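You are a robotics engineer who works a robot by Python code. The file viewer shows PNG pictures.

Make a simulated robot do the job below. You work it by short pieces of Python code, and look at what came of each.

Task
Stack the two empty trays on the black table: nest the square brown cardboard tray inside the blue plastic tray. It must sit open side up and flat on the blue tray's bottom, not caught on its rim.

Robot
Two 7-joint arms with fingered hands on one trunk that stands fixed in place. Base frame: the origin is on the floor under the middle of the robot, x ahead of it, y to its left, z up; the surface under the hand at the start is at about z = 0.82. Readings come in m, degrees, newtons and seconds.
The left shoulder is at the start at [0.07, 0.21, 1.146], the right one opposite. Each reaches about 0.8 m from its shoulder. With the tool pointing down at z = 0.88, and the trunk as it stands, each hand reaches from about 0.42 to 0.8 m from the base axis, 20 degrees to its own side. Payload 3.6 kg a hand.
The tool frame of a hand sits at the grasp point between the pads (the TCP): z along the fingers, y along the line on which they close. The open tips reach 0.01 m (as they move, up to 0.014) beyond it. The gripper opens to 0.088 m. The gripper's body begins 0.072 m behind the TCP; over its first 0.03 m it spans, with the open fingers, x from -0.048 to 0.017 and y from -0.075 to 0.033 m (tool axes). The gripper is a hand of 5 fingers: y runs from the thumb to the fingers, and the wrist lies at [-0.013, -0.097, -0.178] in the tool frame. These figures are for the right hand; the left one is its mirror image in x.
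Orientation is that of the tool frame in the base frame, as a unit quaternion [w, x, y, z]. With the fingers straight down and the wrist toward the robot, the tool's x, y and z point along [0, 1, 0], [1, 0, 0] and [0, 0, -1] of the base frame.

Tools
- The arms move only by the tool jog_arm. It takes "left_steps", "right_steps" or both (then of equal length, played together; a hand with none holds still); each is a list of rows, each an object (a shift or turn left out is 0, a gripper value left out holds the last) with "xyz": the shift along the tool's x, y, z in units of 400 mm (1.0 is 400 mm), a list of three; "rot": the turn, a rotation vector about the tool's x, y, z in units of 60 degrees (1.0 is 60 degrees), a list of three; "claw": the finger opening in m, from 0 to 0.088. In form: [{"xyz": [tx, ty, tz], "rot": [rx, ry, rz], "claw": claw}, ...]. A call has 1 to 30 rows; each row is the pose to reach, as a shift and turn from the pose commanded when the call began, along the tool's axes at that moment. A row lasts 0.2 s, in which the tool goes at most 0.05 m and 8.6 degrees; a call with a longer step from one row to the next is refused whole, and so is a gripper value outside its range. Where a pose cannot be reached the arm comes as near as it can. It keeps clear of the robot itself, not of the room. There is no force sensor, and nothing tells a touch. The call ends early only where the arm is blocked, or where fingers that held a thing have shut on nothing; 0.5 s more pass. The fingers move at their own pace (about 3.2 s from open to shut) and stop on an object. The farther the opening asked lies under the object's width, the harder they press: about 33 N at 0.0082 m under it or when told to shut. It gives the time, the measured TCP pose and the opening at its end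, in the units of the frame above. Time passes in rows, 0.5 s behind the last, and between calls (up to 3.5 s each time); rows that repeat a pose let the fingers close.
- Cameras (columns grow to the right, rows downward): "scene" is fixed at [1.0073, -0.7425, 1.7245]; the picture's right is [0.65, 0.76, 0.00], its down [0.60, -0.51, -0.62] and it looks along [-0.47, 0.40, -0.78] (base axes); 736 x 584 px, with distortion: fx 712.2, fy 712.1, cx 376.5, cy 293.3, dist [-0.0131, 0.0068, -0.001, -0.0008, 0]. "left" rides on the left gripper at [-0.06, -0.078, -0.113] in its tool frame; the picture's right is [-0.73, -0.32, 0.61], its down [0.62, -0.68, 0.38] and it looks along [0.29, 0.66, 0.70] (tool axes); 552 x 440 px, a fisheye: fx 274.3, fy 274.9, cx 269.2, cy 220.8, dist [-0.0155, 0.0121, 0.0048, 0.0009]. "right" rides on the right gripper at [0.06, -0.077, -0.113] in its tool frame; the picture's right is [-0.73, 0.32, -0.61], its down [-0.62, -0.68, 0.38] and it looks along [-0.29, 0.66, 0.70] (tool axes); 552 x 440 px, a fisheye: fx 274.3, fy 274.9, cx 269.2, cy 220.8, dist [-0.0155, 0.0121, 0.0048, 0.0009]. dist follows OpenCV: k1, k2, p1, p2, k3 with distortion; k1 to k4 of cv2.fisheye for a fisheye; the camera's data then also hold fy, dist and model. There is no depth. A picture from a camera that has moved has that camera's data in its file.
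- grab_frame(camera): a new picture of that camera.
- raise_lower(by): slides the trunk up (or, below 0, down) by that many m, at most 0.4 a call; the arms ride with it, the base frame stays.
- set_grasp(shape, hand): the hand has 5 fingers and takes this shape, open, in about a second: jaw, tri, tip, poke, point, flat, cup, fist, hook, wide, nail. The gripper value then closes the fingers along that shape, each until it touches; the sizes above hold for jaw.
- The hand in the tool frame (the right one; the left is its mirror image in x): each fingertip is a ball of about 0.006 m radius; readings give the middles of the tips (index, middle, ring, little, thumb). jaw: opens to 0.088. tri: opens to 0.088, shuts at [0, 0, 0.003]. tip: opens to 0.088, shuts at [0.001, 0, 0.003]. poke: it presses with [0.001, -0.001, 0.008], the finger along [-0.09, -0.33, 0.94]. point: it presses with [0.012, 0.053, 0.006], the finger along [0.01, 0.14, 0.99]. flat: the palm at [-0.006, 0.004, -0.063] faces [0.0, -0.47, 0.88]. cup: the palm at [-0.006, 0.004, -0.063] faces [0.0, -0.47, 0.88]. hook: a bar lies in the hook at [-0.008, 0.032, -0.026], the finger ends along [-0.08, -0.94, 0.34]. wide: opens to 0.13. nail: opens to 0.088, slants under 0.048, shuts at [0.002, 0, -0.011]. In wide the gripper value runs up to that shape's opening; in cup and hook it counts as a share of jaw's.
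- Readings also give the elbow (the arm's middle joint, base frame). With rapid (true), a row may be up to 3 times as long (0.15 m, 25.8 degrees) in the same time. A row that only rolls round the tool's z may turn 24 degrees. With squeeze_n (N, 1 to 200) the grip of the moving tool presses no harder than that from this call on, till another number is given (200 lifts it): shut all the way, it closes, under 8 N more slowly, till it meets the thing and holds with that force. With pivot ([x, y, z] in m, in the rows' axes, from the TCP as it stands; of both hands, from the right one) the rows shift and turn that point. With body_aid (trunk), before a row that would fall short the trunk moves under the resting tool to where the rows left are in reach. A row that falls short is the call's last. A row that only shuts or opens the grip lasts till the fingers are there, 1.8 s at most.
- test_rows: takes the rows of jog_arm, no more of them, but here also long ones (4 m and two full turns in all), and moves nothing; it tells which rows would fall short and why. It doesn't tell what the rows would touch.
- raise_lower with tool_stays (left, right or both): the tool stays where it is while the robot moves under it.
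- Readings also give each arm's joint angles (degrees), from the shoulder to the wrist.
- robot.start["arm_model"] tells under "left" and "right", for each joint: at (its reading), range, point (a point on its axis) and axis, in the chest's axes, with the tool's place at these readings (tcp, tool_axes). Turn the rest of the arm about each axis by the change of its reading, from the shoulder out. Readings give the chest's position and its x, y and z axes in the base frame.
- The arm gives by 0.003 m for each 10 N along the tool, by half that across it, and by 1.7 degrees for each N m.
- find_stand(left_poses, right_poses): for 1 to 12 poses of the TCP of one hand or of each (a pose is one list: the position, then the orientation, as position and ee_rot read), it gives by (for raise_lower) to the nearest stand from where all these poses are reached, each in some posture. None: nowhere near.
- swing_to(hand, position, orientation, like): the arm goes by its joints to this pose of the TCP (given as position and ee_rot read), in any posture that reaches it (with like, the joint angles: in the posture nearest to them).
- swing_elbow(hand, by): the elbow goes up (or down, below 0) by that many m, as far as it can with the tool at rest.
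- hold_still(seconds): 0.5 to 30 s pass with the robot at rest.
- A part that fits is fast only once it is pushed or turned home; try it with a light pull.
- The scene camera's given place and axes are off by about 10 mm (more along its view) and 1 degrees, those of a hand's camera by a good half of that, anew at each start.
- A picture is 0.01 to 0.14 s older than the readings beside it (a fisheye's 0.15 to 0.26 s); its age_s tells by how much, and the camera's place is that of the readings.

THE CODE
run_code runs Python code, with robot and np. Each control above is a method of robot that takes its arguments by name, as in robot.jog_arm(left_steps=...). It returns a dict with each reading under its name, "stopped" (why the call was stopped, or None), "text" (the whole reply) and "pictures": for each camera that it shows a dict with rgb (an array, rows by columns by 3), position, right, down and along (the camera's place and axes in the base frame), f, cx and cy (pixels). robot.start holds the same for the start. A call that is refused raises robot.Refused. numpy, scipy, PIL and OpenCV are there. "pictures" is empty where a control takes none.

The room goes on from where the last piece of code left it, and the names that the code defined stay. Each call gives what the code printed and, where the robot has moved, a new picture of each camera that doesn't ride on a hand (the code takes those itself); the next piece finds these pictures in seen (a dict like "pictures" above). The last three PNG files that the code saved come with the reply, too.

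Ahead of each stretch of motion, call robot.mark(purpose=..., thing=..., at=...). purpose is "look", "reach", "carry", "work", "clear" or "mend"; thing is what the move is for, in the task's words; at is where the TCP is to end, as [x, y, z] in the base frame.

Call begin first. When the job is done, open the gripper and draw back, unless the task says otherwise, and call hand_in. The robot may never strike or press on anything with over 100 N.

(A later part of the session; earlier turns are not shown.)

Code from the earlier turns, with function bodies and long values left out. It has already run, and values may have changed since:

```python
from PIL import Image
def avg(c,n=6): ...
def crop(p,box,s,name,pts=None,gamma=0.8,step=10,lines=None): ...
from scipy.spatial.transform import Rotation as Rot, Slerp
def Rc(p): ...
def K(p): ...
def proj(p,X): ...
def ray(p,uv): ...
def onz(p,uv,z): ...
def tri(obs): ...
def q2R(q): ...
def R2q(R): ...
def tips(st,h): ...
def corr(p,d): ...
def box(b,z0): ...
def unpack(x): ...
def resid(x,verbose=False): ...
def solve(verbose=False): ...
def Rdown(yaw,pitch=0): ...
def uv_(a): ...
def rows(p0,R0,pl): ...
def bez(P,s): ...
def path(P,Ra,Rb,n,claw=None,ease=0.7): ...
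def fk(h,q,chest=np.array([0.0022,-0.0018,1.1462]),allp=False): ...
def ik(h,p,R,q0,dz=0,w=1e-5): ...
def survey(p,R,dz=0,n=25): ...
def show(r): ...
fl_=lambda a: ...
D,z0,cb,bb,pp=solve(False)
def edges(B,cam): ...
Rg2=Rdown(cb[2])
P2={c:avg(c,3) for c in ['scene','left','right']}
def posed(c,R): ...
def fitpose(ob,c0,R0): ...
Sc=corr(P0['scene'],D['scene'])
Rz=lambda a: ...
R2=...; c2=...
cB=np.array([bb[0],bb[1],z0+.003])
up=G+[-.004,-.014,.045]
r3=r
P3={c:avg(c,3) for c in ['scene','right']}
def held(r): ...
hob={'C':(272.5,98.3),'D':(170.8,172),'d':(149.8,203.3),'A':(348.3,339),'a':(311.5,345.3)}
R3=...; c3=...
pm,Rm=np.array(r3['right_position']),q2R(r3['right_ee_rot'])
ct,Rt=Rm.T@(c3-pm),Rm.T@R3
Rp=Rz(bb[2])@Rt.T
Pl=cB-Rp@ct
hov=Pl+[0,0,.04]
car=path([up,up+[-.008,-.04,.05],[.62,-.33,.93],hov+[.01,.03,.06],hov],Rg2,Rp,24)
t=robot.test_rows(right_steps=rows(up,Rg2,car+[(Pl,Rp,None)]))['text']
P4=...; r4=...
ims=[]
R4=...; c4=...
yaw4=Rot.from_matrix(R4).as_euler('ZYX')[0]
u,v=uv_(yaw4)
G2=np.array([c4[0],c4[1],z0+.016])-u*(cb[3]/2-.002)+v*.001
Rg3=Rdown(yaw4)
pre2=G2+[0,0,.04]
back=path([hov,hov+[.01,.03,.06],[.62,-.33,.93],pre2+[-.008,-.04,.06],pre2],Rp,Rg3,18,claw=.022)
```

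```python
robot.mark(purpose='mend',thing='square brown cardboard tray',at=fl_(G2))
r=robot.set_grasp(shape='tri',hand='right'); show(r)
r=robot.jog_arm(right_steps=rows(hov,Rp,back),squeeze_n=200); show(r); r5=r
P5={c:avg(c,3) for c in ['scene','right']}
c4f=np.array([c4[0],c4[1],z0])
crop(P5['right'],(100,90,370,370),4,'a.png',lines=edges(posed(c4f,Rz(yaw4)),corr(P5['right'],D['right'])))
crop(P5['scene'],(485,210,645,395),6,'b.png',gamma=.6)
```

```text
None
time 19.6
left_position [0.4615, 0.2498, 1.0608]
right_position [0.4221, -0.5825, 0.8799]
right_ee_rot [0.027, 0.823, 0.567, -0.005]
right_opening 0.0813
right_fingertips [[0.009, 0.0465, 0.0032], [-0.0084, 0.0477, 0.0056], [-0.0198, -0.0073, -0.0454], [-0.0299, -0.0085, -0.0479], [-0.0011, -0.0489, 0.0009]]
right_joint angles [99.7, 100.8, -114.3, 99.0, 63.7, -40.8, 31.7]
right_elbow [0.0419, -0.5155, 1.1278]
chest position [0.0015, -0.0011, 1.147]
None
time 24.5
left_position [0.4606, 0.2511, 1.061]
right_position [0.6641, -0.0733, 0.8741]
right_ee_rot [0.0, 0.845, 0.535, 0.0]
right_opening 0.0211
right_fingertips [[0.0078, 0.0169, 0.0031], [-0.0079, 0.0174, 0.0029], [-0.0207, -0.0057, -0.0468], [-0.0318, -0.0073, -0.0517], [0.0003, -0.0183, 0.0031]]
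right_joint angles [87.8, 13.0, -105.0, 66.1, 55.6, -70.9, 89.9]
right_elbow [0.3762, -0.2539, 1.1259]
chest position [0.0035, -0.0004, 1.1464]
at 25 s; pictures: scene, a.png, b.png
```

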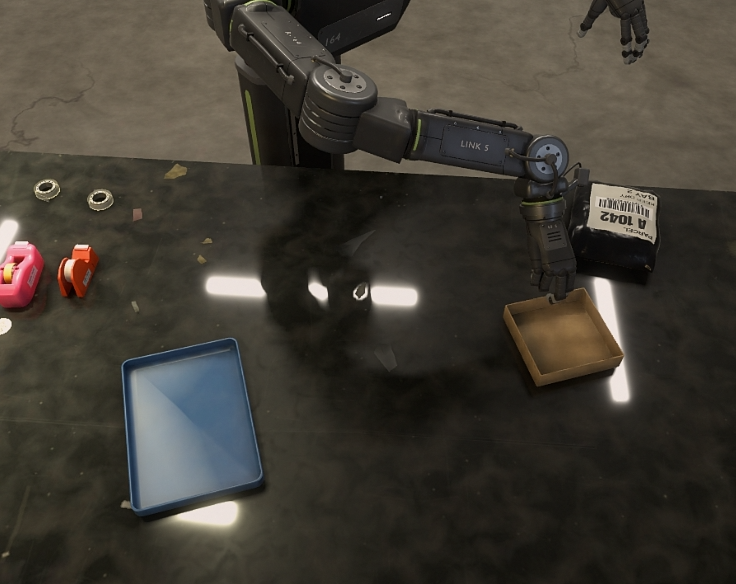

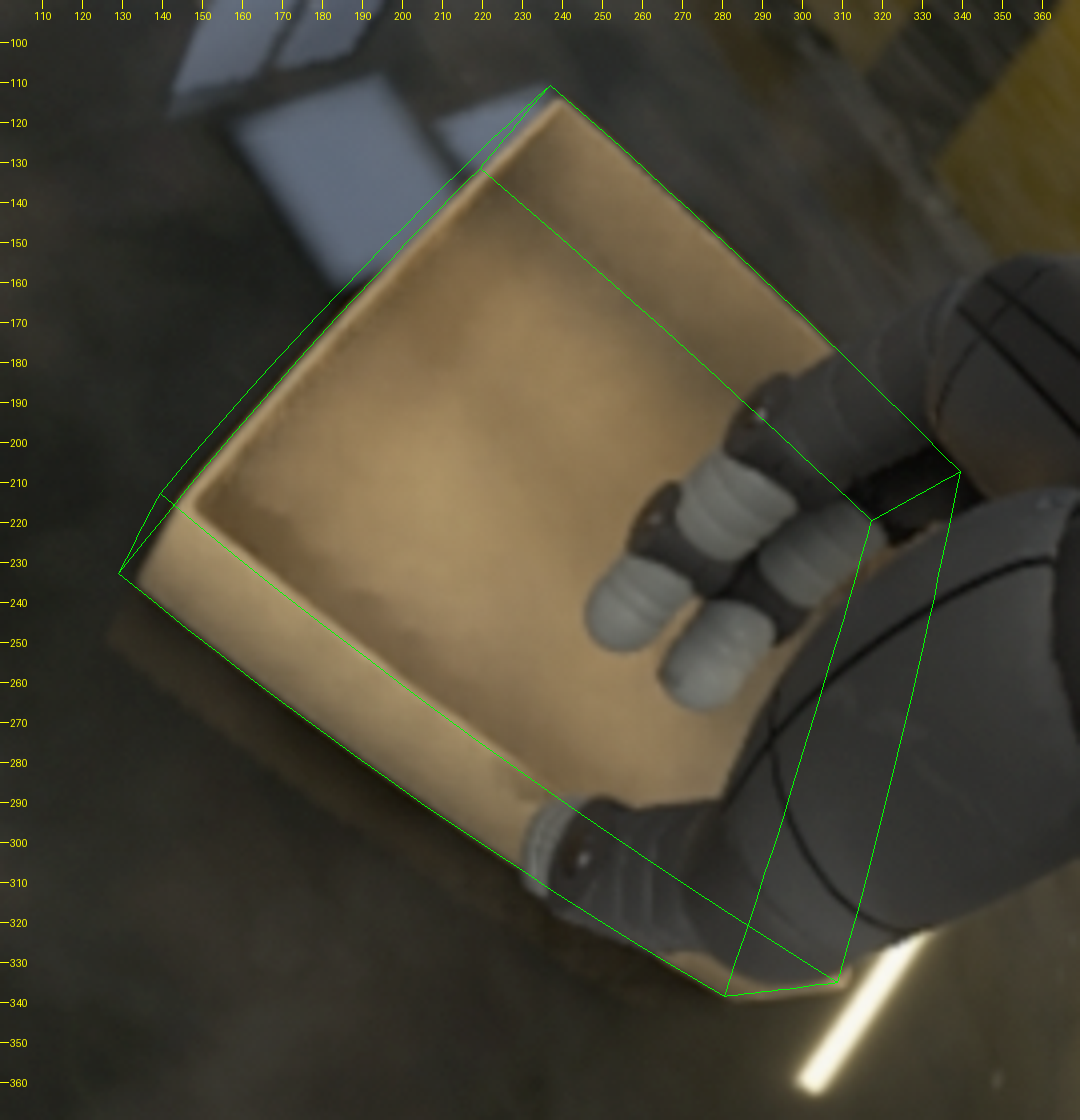

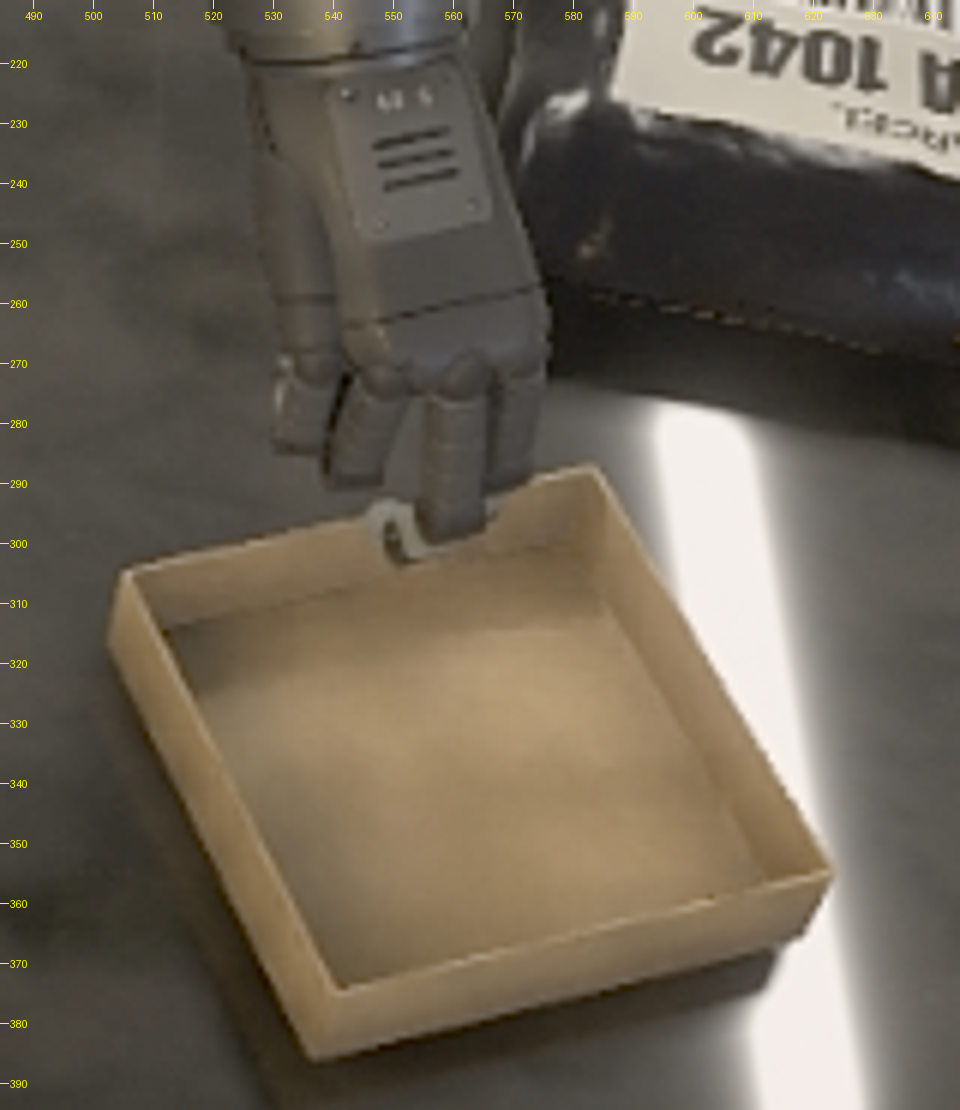

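```python
G2=np.array([c4[0],c4[1],z0+.015])-u*(cb[3]/2-.0015)
robot.mark(purpose='mend',thing='square brown cardboard tray',at=fl_(G2))
r=robot.jog_arm(right_steps=rows(pre2,Rg3,path([pre2,G2],Rg3,Rg3,5,claw=.022)+[(G2,Rg3,0.0)])); show(r); r6=r
P6={c:avg(c,1) for c in ['scene','right']}
crop(P6['right'],(120,70,380,370),4,'a.png',lines=edges(posed(c4f,Rz(yaw4)),corr(P6['right'],D['right'])))
crop(P6['scene'],(495,270,640,398),8,'b.png',lines=edges(posed(c4f,Rz(yaw4)),Sc))
```

```text
None
time 27.4
left_position [0.4605, 0.2512, 1.061]
right_position [0.6644, -0.075, 0.8347]
right_ee_rot [0.001, 0.845, 0.535, 0.001]
right_opening 0.0
right_fingertips [[0.0059, 0.004, 0.0026], [-0.007, 0.0052, 0.0021], [-0.0212, -0.0062, -0.0499], [-0.0298, -0.0055, -0.0547], [0.0003, -0.0046, 0.0019]]
right_joint angles [84.2, 11.5, -107.5, 62.8, 53.6, -66.9, 91.9]
right_elbow [0.3721, -0.2471, 1.1091]
chest position [0.0025, 0.0006, 1.1477]
at 27 s; pictures: scene, a.png, b.png
```

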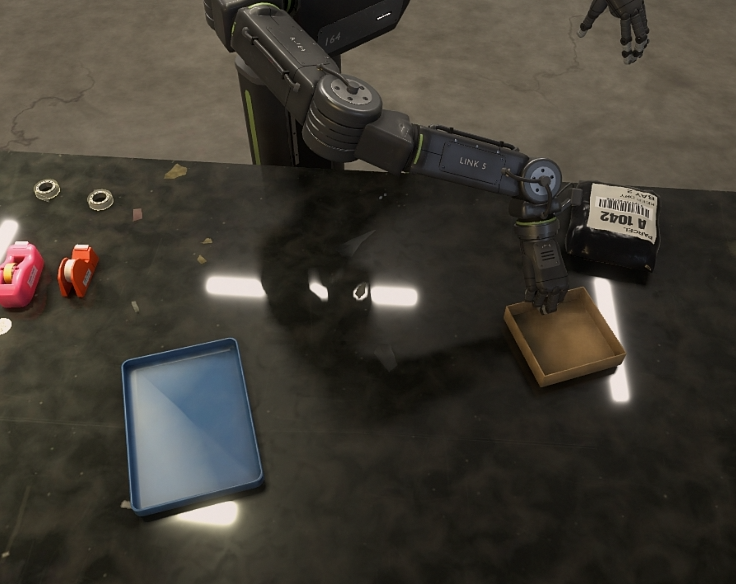

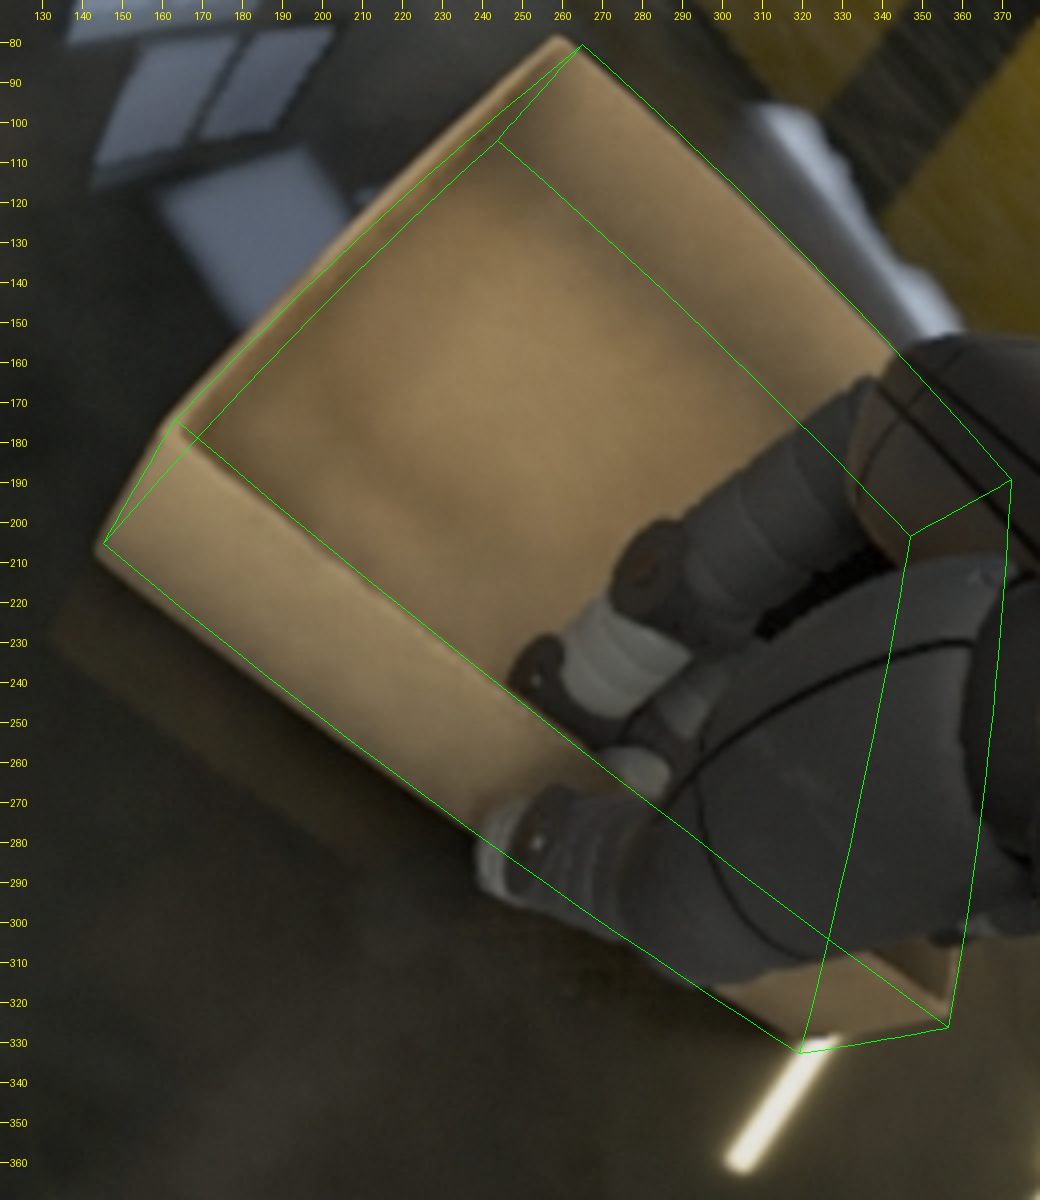

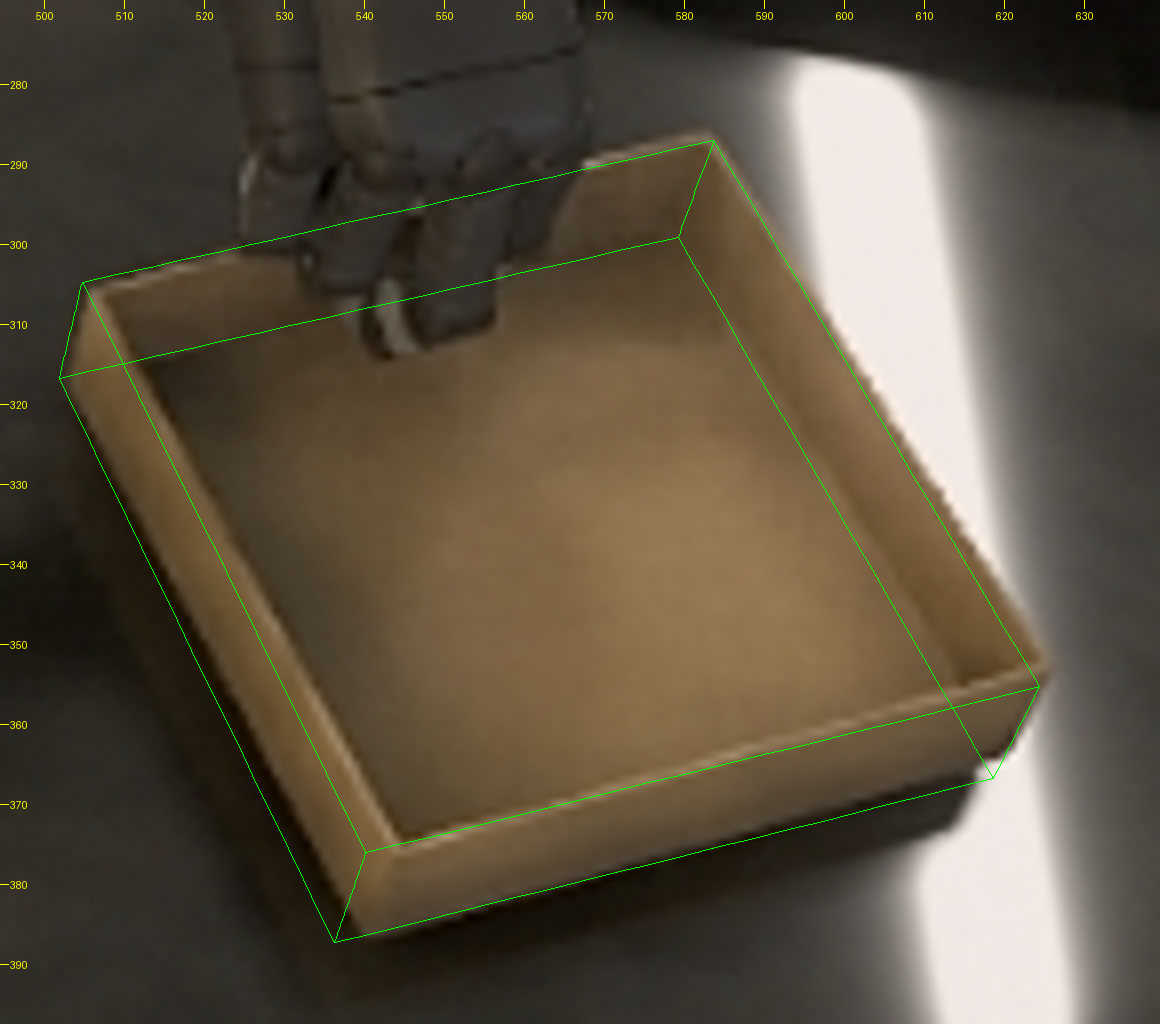

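```python
mid=np.array([.585,-.27,G2[2]+.028])
robot.mark(purpose='carry',thing='square brown cardboard tray',at=[.418,-.581,.838])
r=robot.jog_arm(right_steps=rows(G2,Rg3,path([G2,G2+[0,0,.05],G2+[-.02,-.06,.028],mid],Rg3,Rg3,13,claw=0.0))); show(r); r7=r
P7={c:avg(c,1) for c in ['scene','right']}
c6,R6=fitpose([(corr(P6['right'],D['right']),{'C':(258.7,77),'D':(160,175.5),'d':(142.5,207),'A':(357.3,322.5),'a':(320,330)})],c4f,Rz(yaw4))
pm,Rm=np.array(r6['right_position']),q2R(r6['right_ee_rot']); ct,Rt=Rm.T@(c6-pm),Rm.T@R6; print(ct)
crop(P7['right'],(120,70,380,370),4,'a.png',lines=edges(posed(*held(r)),corr(P7['right'],D['right'])))
x,y=proj(Sc,held(r)[0])[0].astype(int)
crop(P7['scene'],(x-80,y-80,x+80,y+60),7,'b.png',lines=edges(posed(*held(r)),Sc))
```

```text
None
time 30.6
left_position [0.4614, 0.2515, 1.0623]
right_position [0.5847, -0.2703, 0.8638]
right_ee_rot [0.0, 0.845, 0.535, 0.0]
right_opening 0.0
right_fingertips [[0.0065, 0.0032, 0.0044], [-0.0071, 0.0052, 0.0026], [-0.0209, -0.0041, -0.0552], [-0.0305, -0.0037, -0.0589], [0.0003, -0.0046, 0.0019]]
right_joint angles [90.5, 50.1, -110.4, 98.7, 47.1, -64.9, 90.4]
right_elbow [0.2878, -0.4278, 1.1427]
chest position [0.0023, 0.0004, 1.1493]
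centre [ 0.7243 -0.1002  0.8198] yaw,pitch,roll [-23.1065   0.6099   0.3709] rms 0.26694992080270874
[0.0028 0.0649 0.0151]
at 31 s; pictures: scene, a.png, b.png
```

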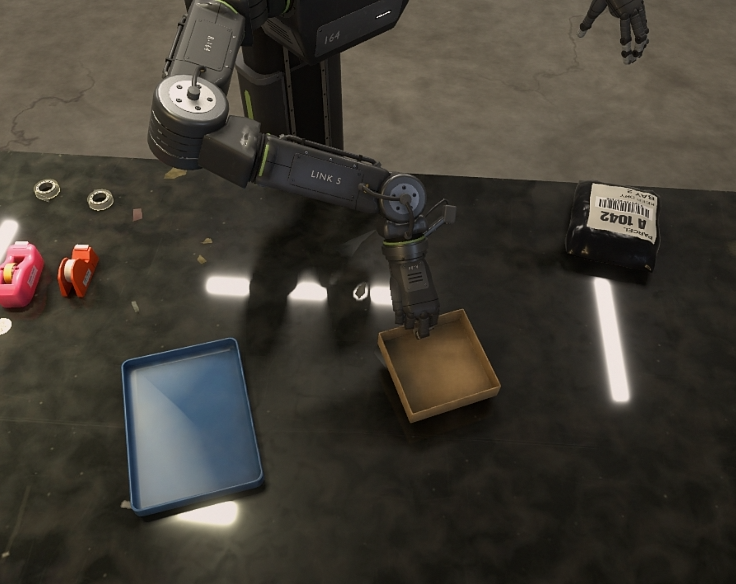

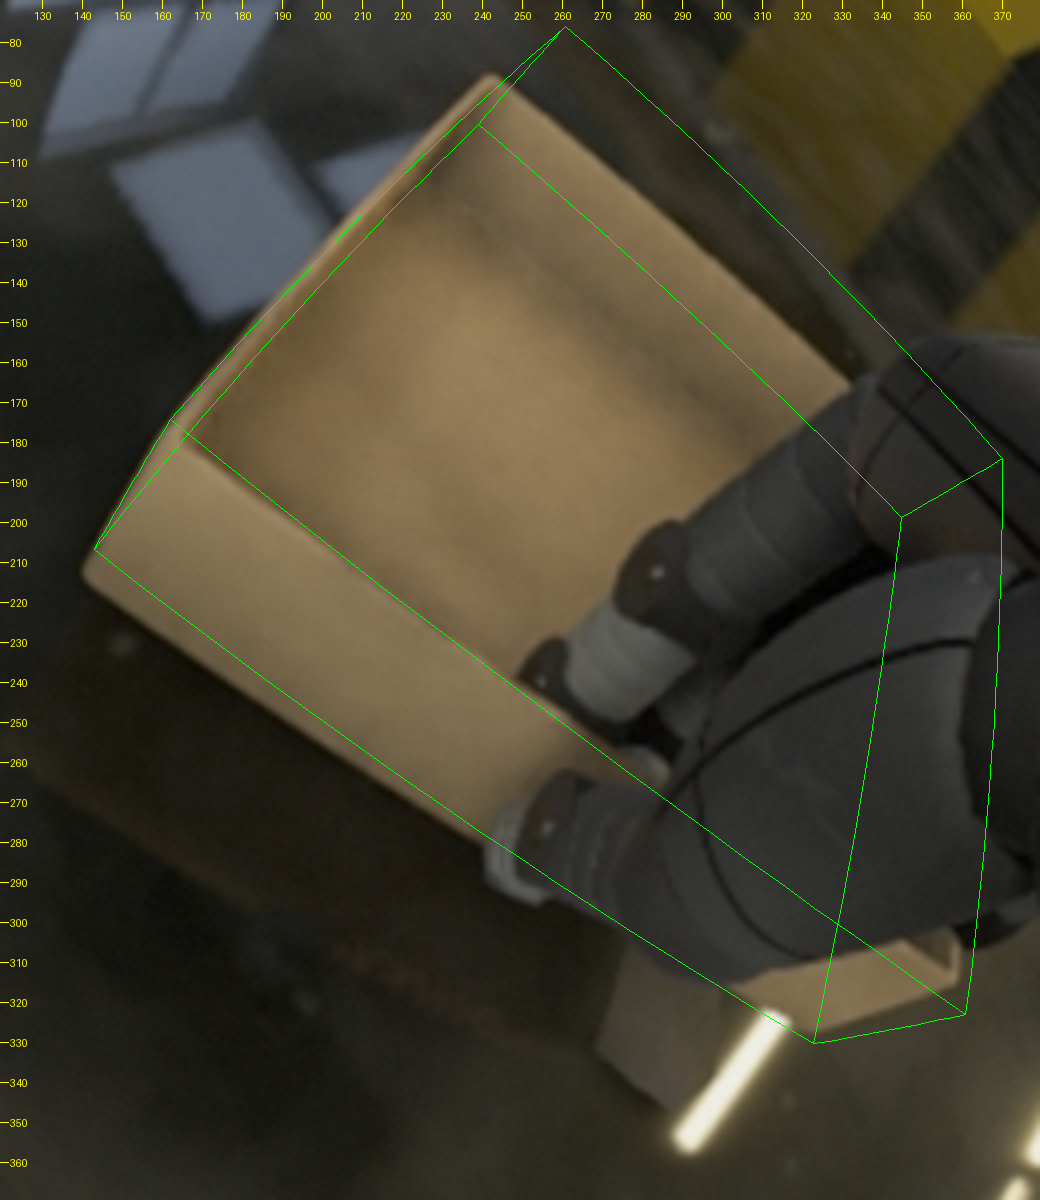

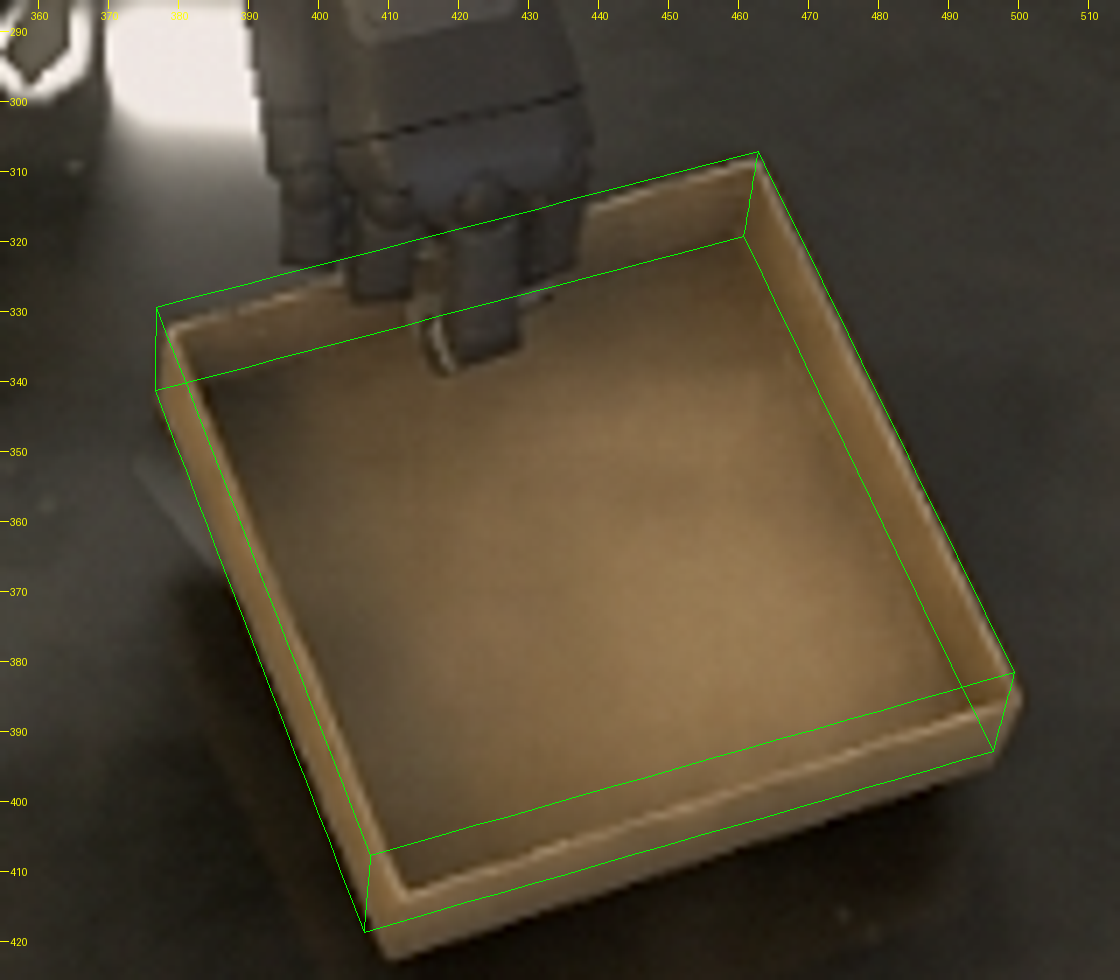

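```python
c7,R7=fitpose([(corr(P7['right'],D['right']),{'C':(242,86.7),'D':(160,177),'d':(139.2,213),'A':(359.3,315),'a':(322.5,327.5)})],*held(r7))
c7s,R7s=fitpose([(Sc,{'A':(378,332.3),'B':(412,414.2),'C':(500.5,385.3),'D':(463,307.8),'b':(410,423),'c':(496,394.5)})],*held(r7))
def inhand(r,c,R):
    pm,Rm=np.array(r['right_position']),q2R(r['right_ee_rot']); print('TCP in tray frame',R.T@(pm-c)); return Rm.T@(c-pm),Rm.T@R
inhand(r6,c6,R6); inhand(r7,c7s,R7s); ct,Rt=inhand(r7,c7,R7)
```

```text
centre [ 0.6447 -0.2928  0.839 ] yaw,pitch,roll [-20.7879   7.2942  -0.1348] rms 0.2757070257158483
centre [ 0.6417 -0.29    0.8357] yaw,pitch,roll [-20.8048   7.0519   0.0284] rms 0.22493443911472547
TCP in tray frame [-0.0651 -0.0002  0.0142]
TCP in tray frame [-0.0633 -0.0019  0.0205]
TCP in tray frame [-0.0667 -0.0004  0.0164]
at 31 s; pictures: none, as the robot has not moved
```

```python
Rp=Rz(bb[2])@Rt.T; Pl=cB-Rp@ct; hov=Pl+[0,0,.03]; print(Pl,Rp[:,2])
car=path([mid,mid+[-.025,-.06,.04],hov+[.03,.07,.04],hov+[0,0,.04],hov],Rg3,Rp,15,claw=0.0)
t=robot.test_rows(right_steps=rows(mid,Rg3,car+[(Pl,Rp,None)]))['text']; print(t)
if t.startswith('every'):
    robot.mark(purpose='carry',thing='square brown cardboard tray',at=fl_(Pl))
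    r=robot.jog_arm(right_steps=rows(mid,Rg3,car)); show(r); r8=r
    P8={c:avg(c,1) for c in ['scene','right']}
    Rr=corr(P8['right'],D['right'])
    crop(P8['right'],(120,70,380,370),4,'a.png',lines=edges(posed(*held(r)),Rr))
    crop(P8['scene'],(110,328,280,528),6,'b.png')
    crop(P8['right'],(0,0,552,440),2,'c.png',step=50,lines=edges(box(bb,z0),Rr)[:4])
```

```text
[ 0.417  -0.5813  0.839 ] [ 0.1159 -0.0519 -0.9919]
every row is in reach
right fingertips at the last pose, as now bent (base frame): [[0.423, -0.577, 0.835], [0.418, -0.59, 0.836], [0.397, -0.595, 0.893], [0.391, -0.603, 0.896], [0.413, -0.579, 0.836]]
None
time 34.9
left_position [0.4599, 0.2489, 1.0621]
right_position [0.4176, -0.5818, 0.8681]
right_ee_rot [0.053, 0.863, 0.501, 0.036]
right_opening 0.0
right_fingertips [[0.0085, 0.0045, 0.0043], [-0.0071, 0.0052, 0.0026], [-0.0209, -0.0041, -0.0552], [-0.0305, -0.0037, -0.0589], [0.0003, -0.0046, 0.0019]]
right_joint angles [98.5, 103.0, -117.4, 103.4, 47.6, -37.7, 53.8]
right_elbow [0.0267, -0.5153, 1.129]
chest position [0.0012, -0.0015, 1.1471]
at 35 s; pictures: scene, a.png, b.png, c.png
```

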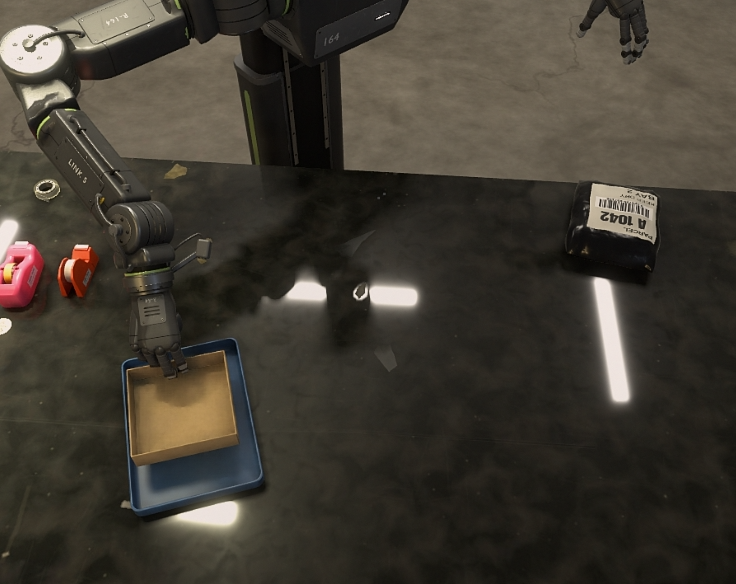

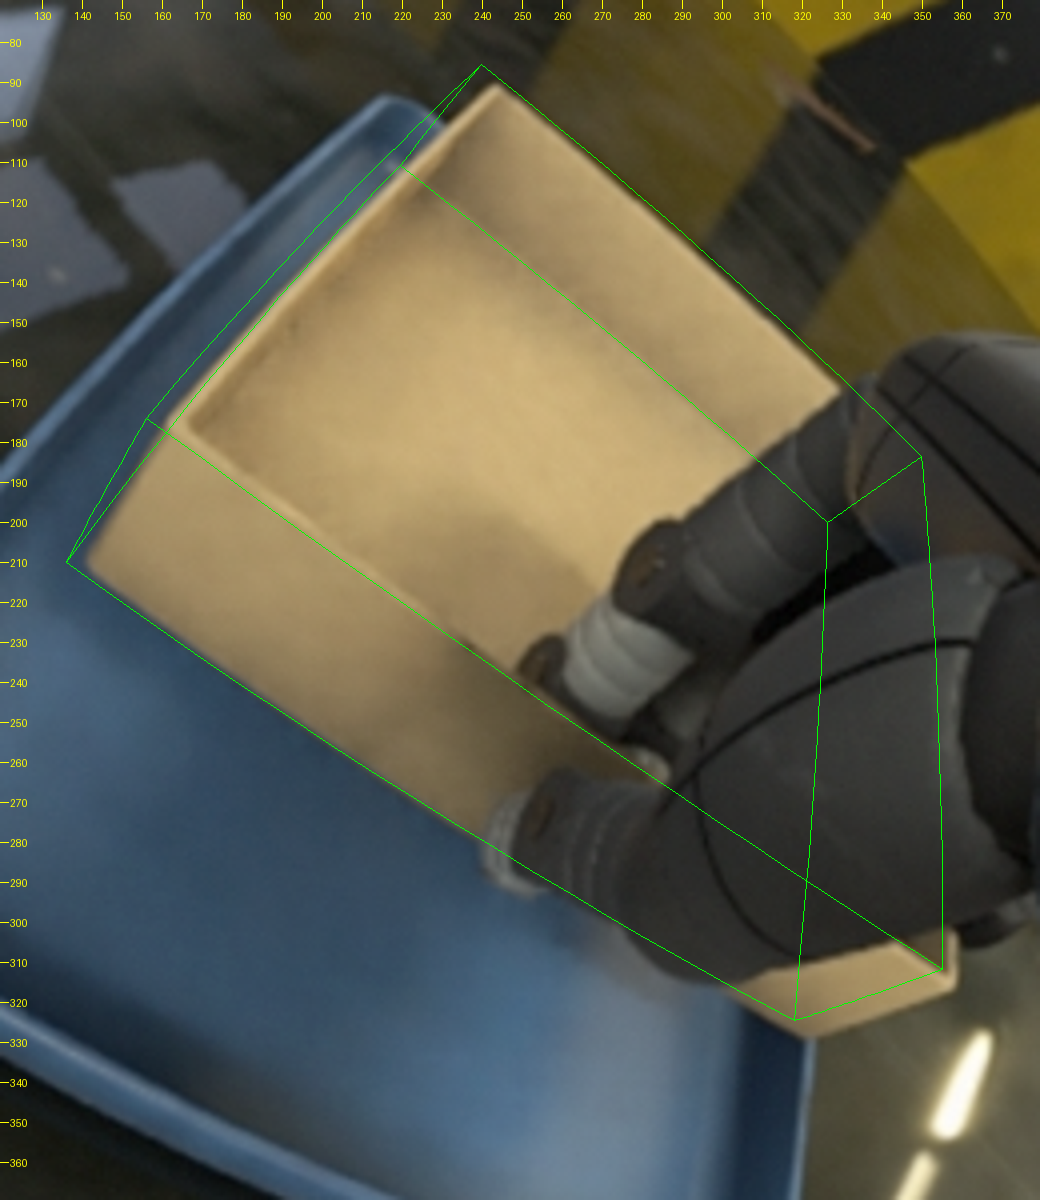

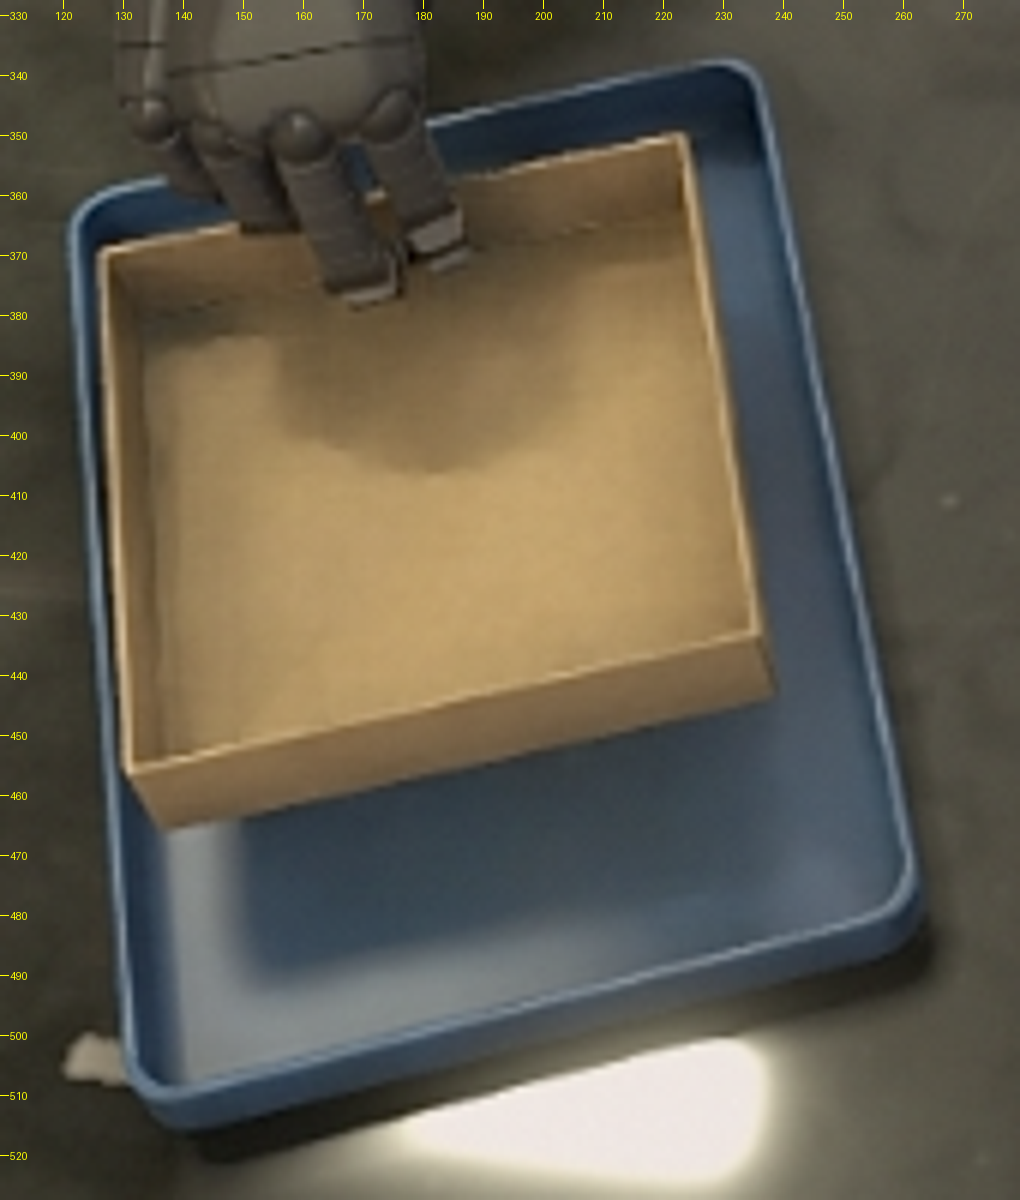

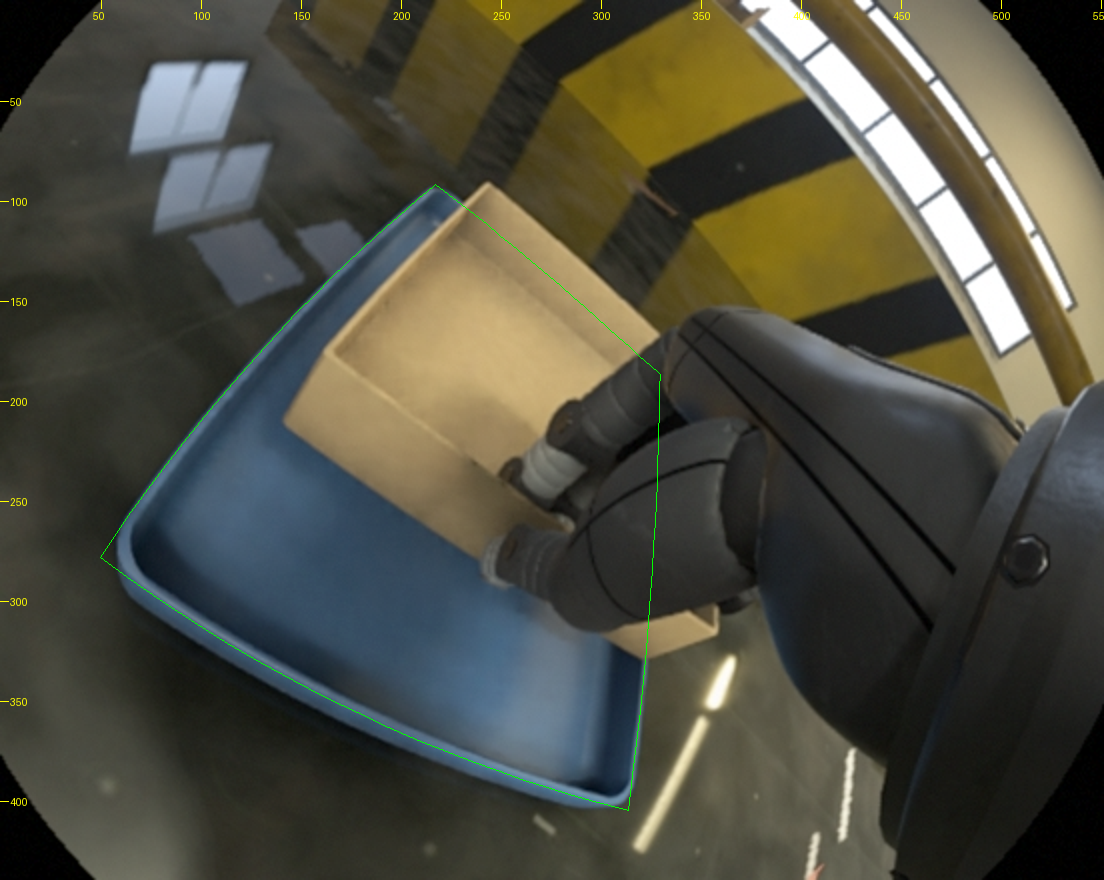

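```python
c8,R8=fitpose([(corr(P8['right'],D['right']),{'C':(243.2,89),'D':(161,175.3),'d':(140.3,211.3),'A':(358.8,316.3),'a':(321.5,329.5)})],*held(r8))
c8s,R8s=fitpose([(Sc,{'A':(125.7,368.7),'B':(130.5,456.8),'C':(236.3,433),'D':(223.7,349.2),'b':(137,466),'c':(239,443)})],*held(r8))
print(cB)
cm=(c8+c8s)/2; Rmean=Rot.from_matrix([R8,R8s]).mean().as_matrix()
dR=Rz(bb[2])@Rmean.T; pm=np.array(r8['right_position'])
Rp2=dR@Rp; Pl2=hov+(cB-dR@(cm-pm)-pm)+[0,0,-.0015]; print(Pl2,np.degrees(Rot.from_matrix(dR).as_rotvec()))
if np.linalg.norm(Pl2-Pl)<.007 and Rot.from_matrix(dR).magnitude()<.06:
    robot.mark(purpose='carry',thing='square brown cardboard tray',at=fl_(Pl2))
    r=robot.jog_arm(right_steps=rows(hov,Rp,path([hov,Pl2+[0,0,.015],Pl2],Rp,Rp2,6,claw=0.0))); show(r); r9=r
    P9={c:avg(c,1) for c in ['scene','right']}
    crop(P9['right'],(120,70,380,370),4,'a.png')
    crop(P9['scene'],(110,328,280,528),6,'b.png',lines=edges(posed(cB,Rz(bb[2])),Sc))
```

```text
centre [ 0.475  -0.6121  0.8524] yaw,pitch,roll [-26.1551   0.7126  -0.1003] rms 0.3941090701371909
centre [ 0.4719 -0.61    0.8496] yaw,pitch,roll [-26.3331   1.3494   0.0557] rms 0.31886735242655756
[ 0.4775 -0.6094  0.8226]
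[ 0.4203 -0.5806  0.8379] [-0.4273 -0.9385  1.0722]
None
time 36.4
left_position [0.4599, 0.2489, 1.0621]
right_position [0.4213, -0.5802, 0.8389]
right_ee_rot [0.057, 0.859, 0.508, 0.042]
right_opening 0.0
right_fingertips [[0.0085, 0.0045, 0.0043], [-0.0071, 0.0052, 0.0026], [-0.0209, -0.0041, -0.0552], [-0.0305, -0.0037, -0.0589], [0.0003, -0.0046, 0.0019]]
right_joint angles [97.2, 100.2, -122.7, 100.8, 40.5, -31.7, 62.1]
right_elbow [0.0419, -0.5163, 1.1291]
chest position [0.0013, -0.0015, 1.1471]
at 36 s; pictures: scene, a.png, b.png
```

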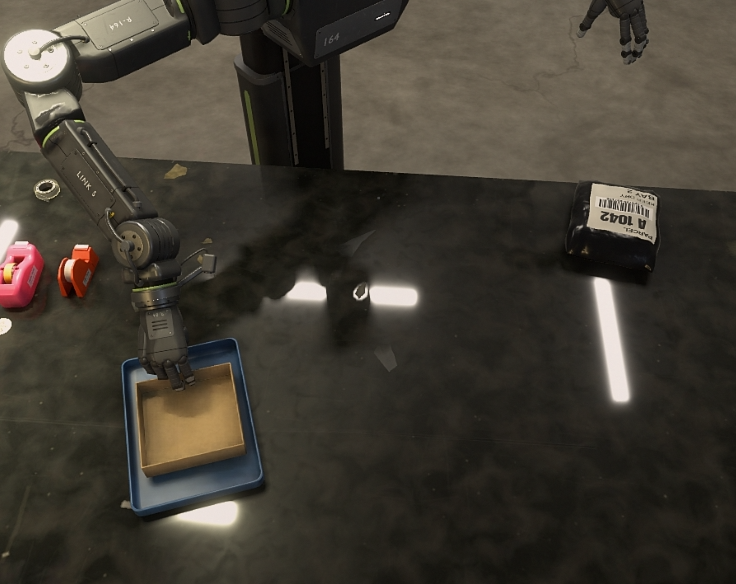

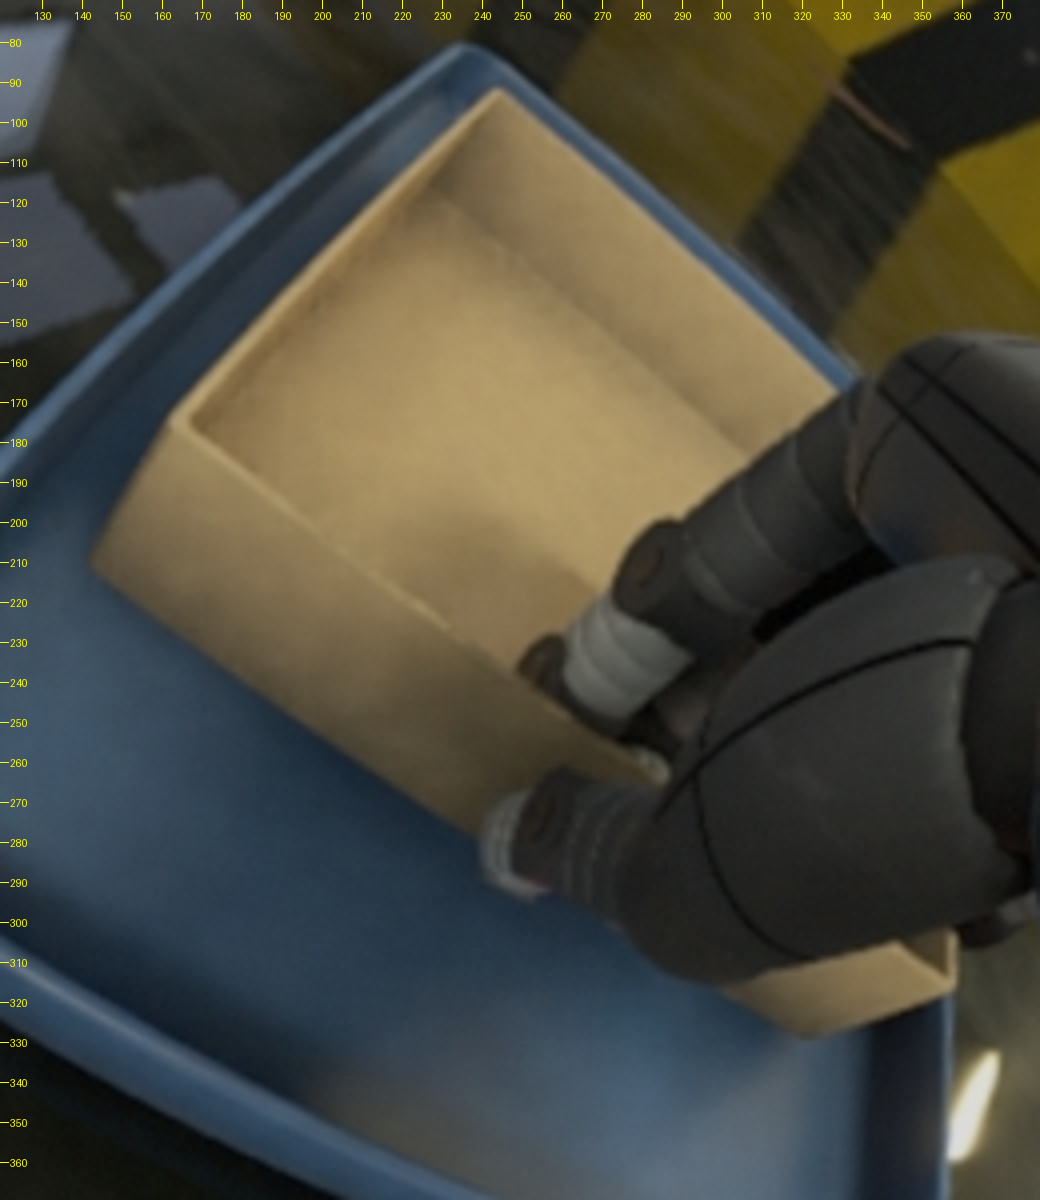

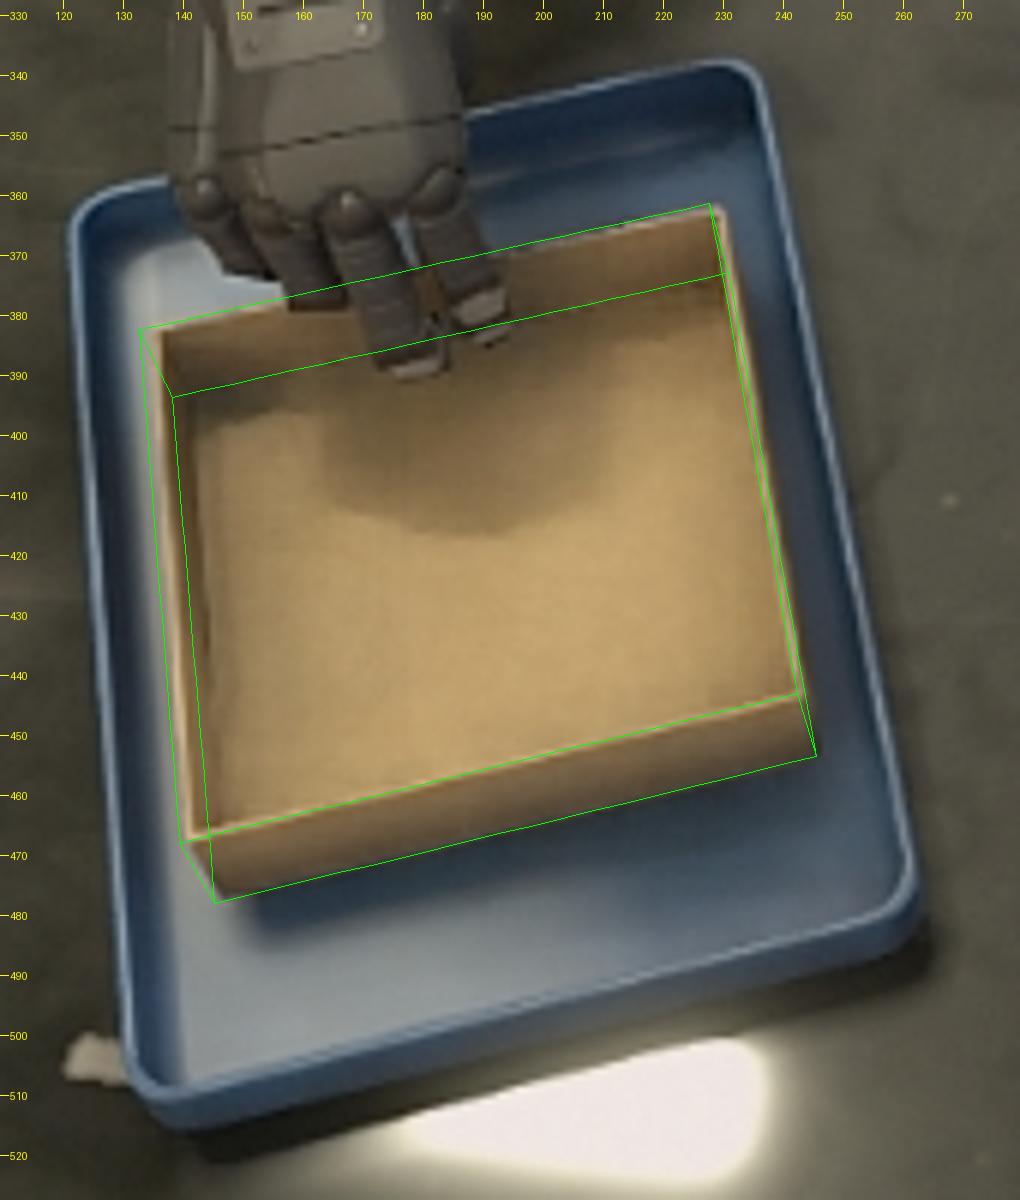

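```python
e0=Pl2+[0,0,-.001]; end=Pl2+[-.04,.08,.19]
out=[(e0,Rp2,0.0),(e0,Rp2,.028)]+path([e0,e0+[0,0,.08],e0+[0,0,.14],end],Rp2,Rp2,10,claw=.028)
out=out[:6]+[(p,R,.06) for p,R,_ in out[6:]]
t=robot.test_rows(right_steps=rows(Pl2,Rp2,out))['text']; print(t)
if t.startswith('every'):
    robot.mark(purpose='clear',thing='square brown cardboard tray',at=fl_(end))
    r=robot.jog_arm(right_steps=rows(Pl2,Rp2,out)); show(r); r10=r
    P10={c:avg(c,4) for c in ['scene','right']}
    crop(P10['right'],(100,150,400,440),4,'a.png')
    crop(P10['scene'],(110,328,280,528),6,'b.png')
```

```text
every row is in reach
right fingertips at the last pose, as now bent (base frame): [[0.388, -0.496, 1.025], [0.382, -0.509, 1.025], [0.359, -0.514, 1.081], [0.354, -0.523, 1.085], [0.376, -0.498, 1.025]]
None
time 40.5
left_position [0.46, 0.249, 1.0619]
right_position [0.3802, -0.4998, 1.0287]
right_ee_rot [0.057, 0.859, 0.508, 0.041]
right_opening 0.0595
right_fingertips [[0.0071, 0.0359, 0.0045], [-0.0074, 0.0359, 0.0033], [-0.0211, -0.0066, -0.0466], [-0.0303, -0.0068, -0.052], [-0.0006, -0.037, 0.002]]
right_joint angles [106.1, 111.8, -92.4, 127.6, 61.4, -70.9, 47.0]
right_elbow [-0.0124, -0.5055, 1.1238]
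chest position [0.001, -0.0013, 1.1474]
at 40 s; pictures: scene, a.png, b.png
```

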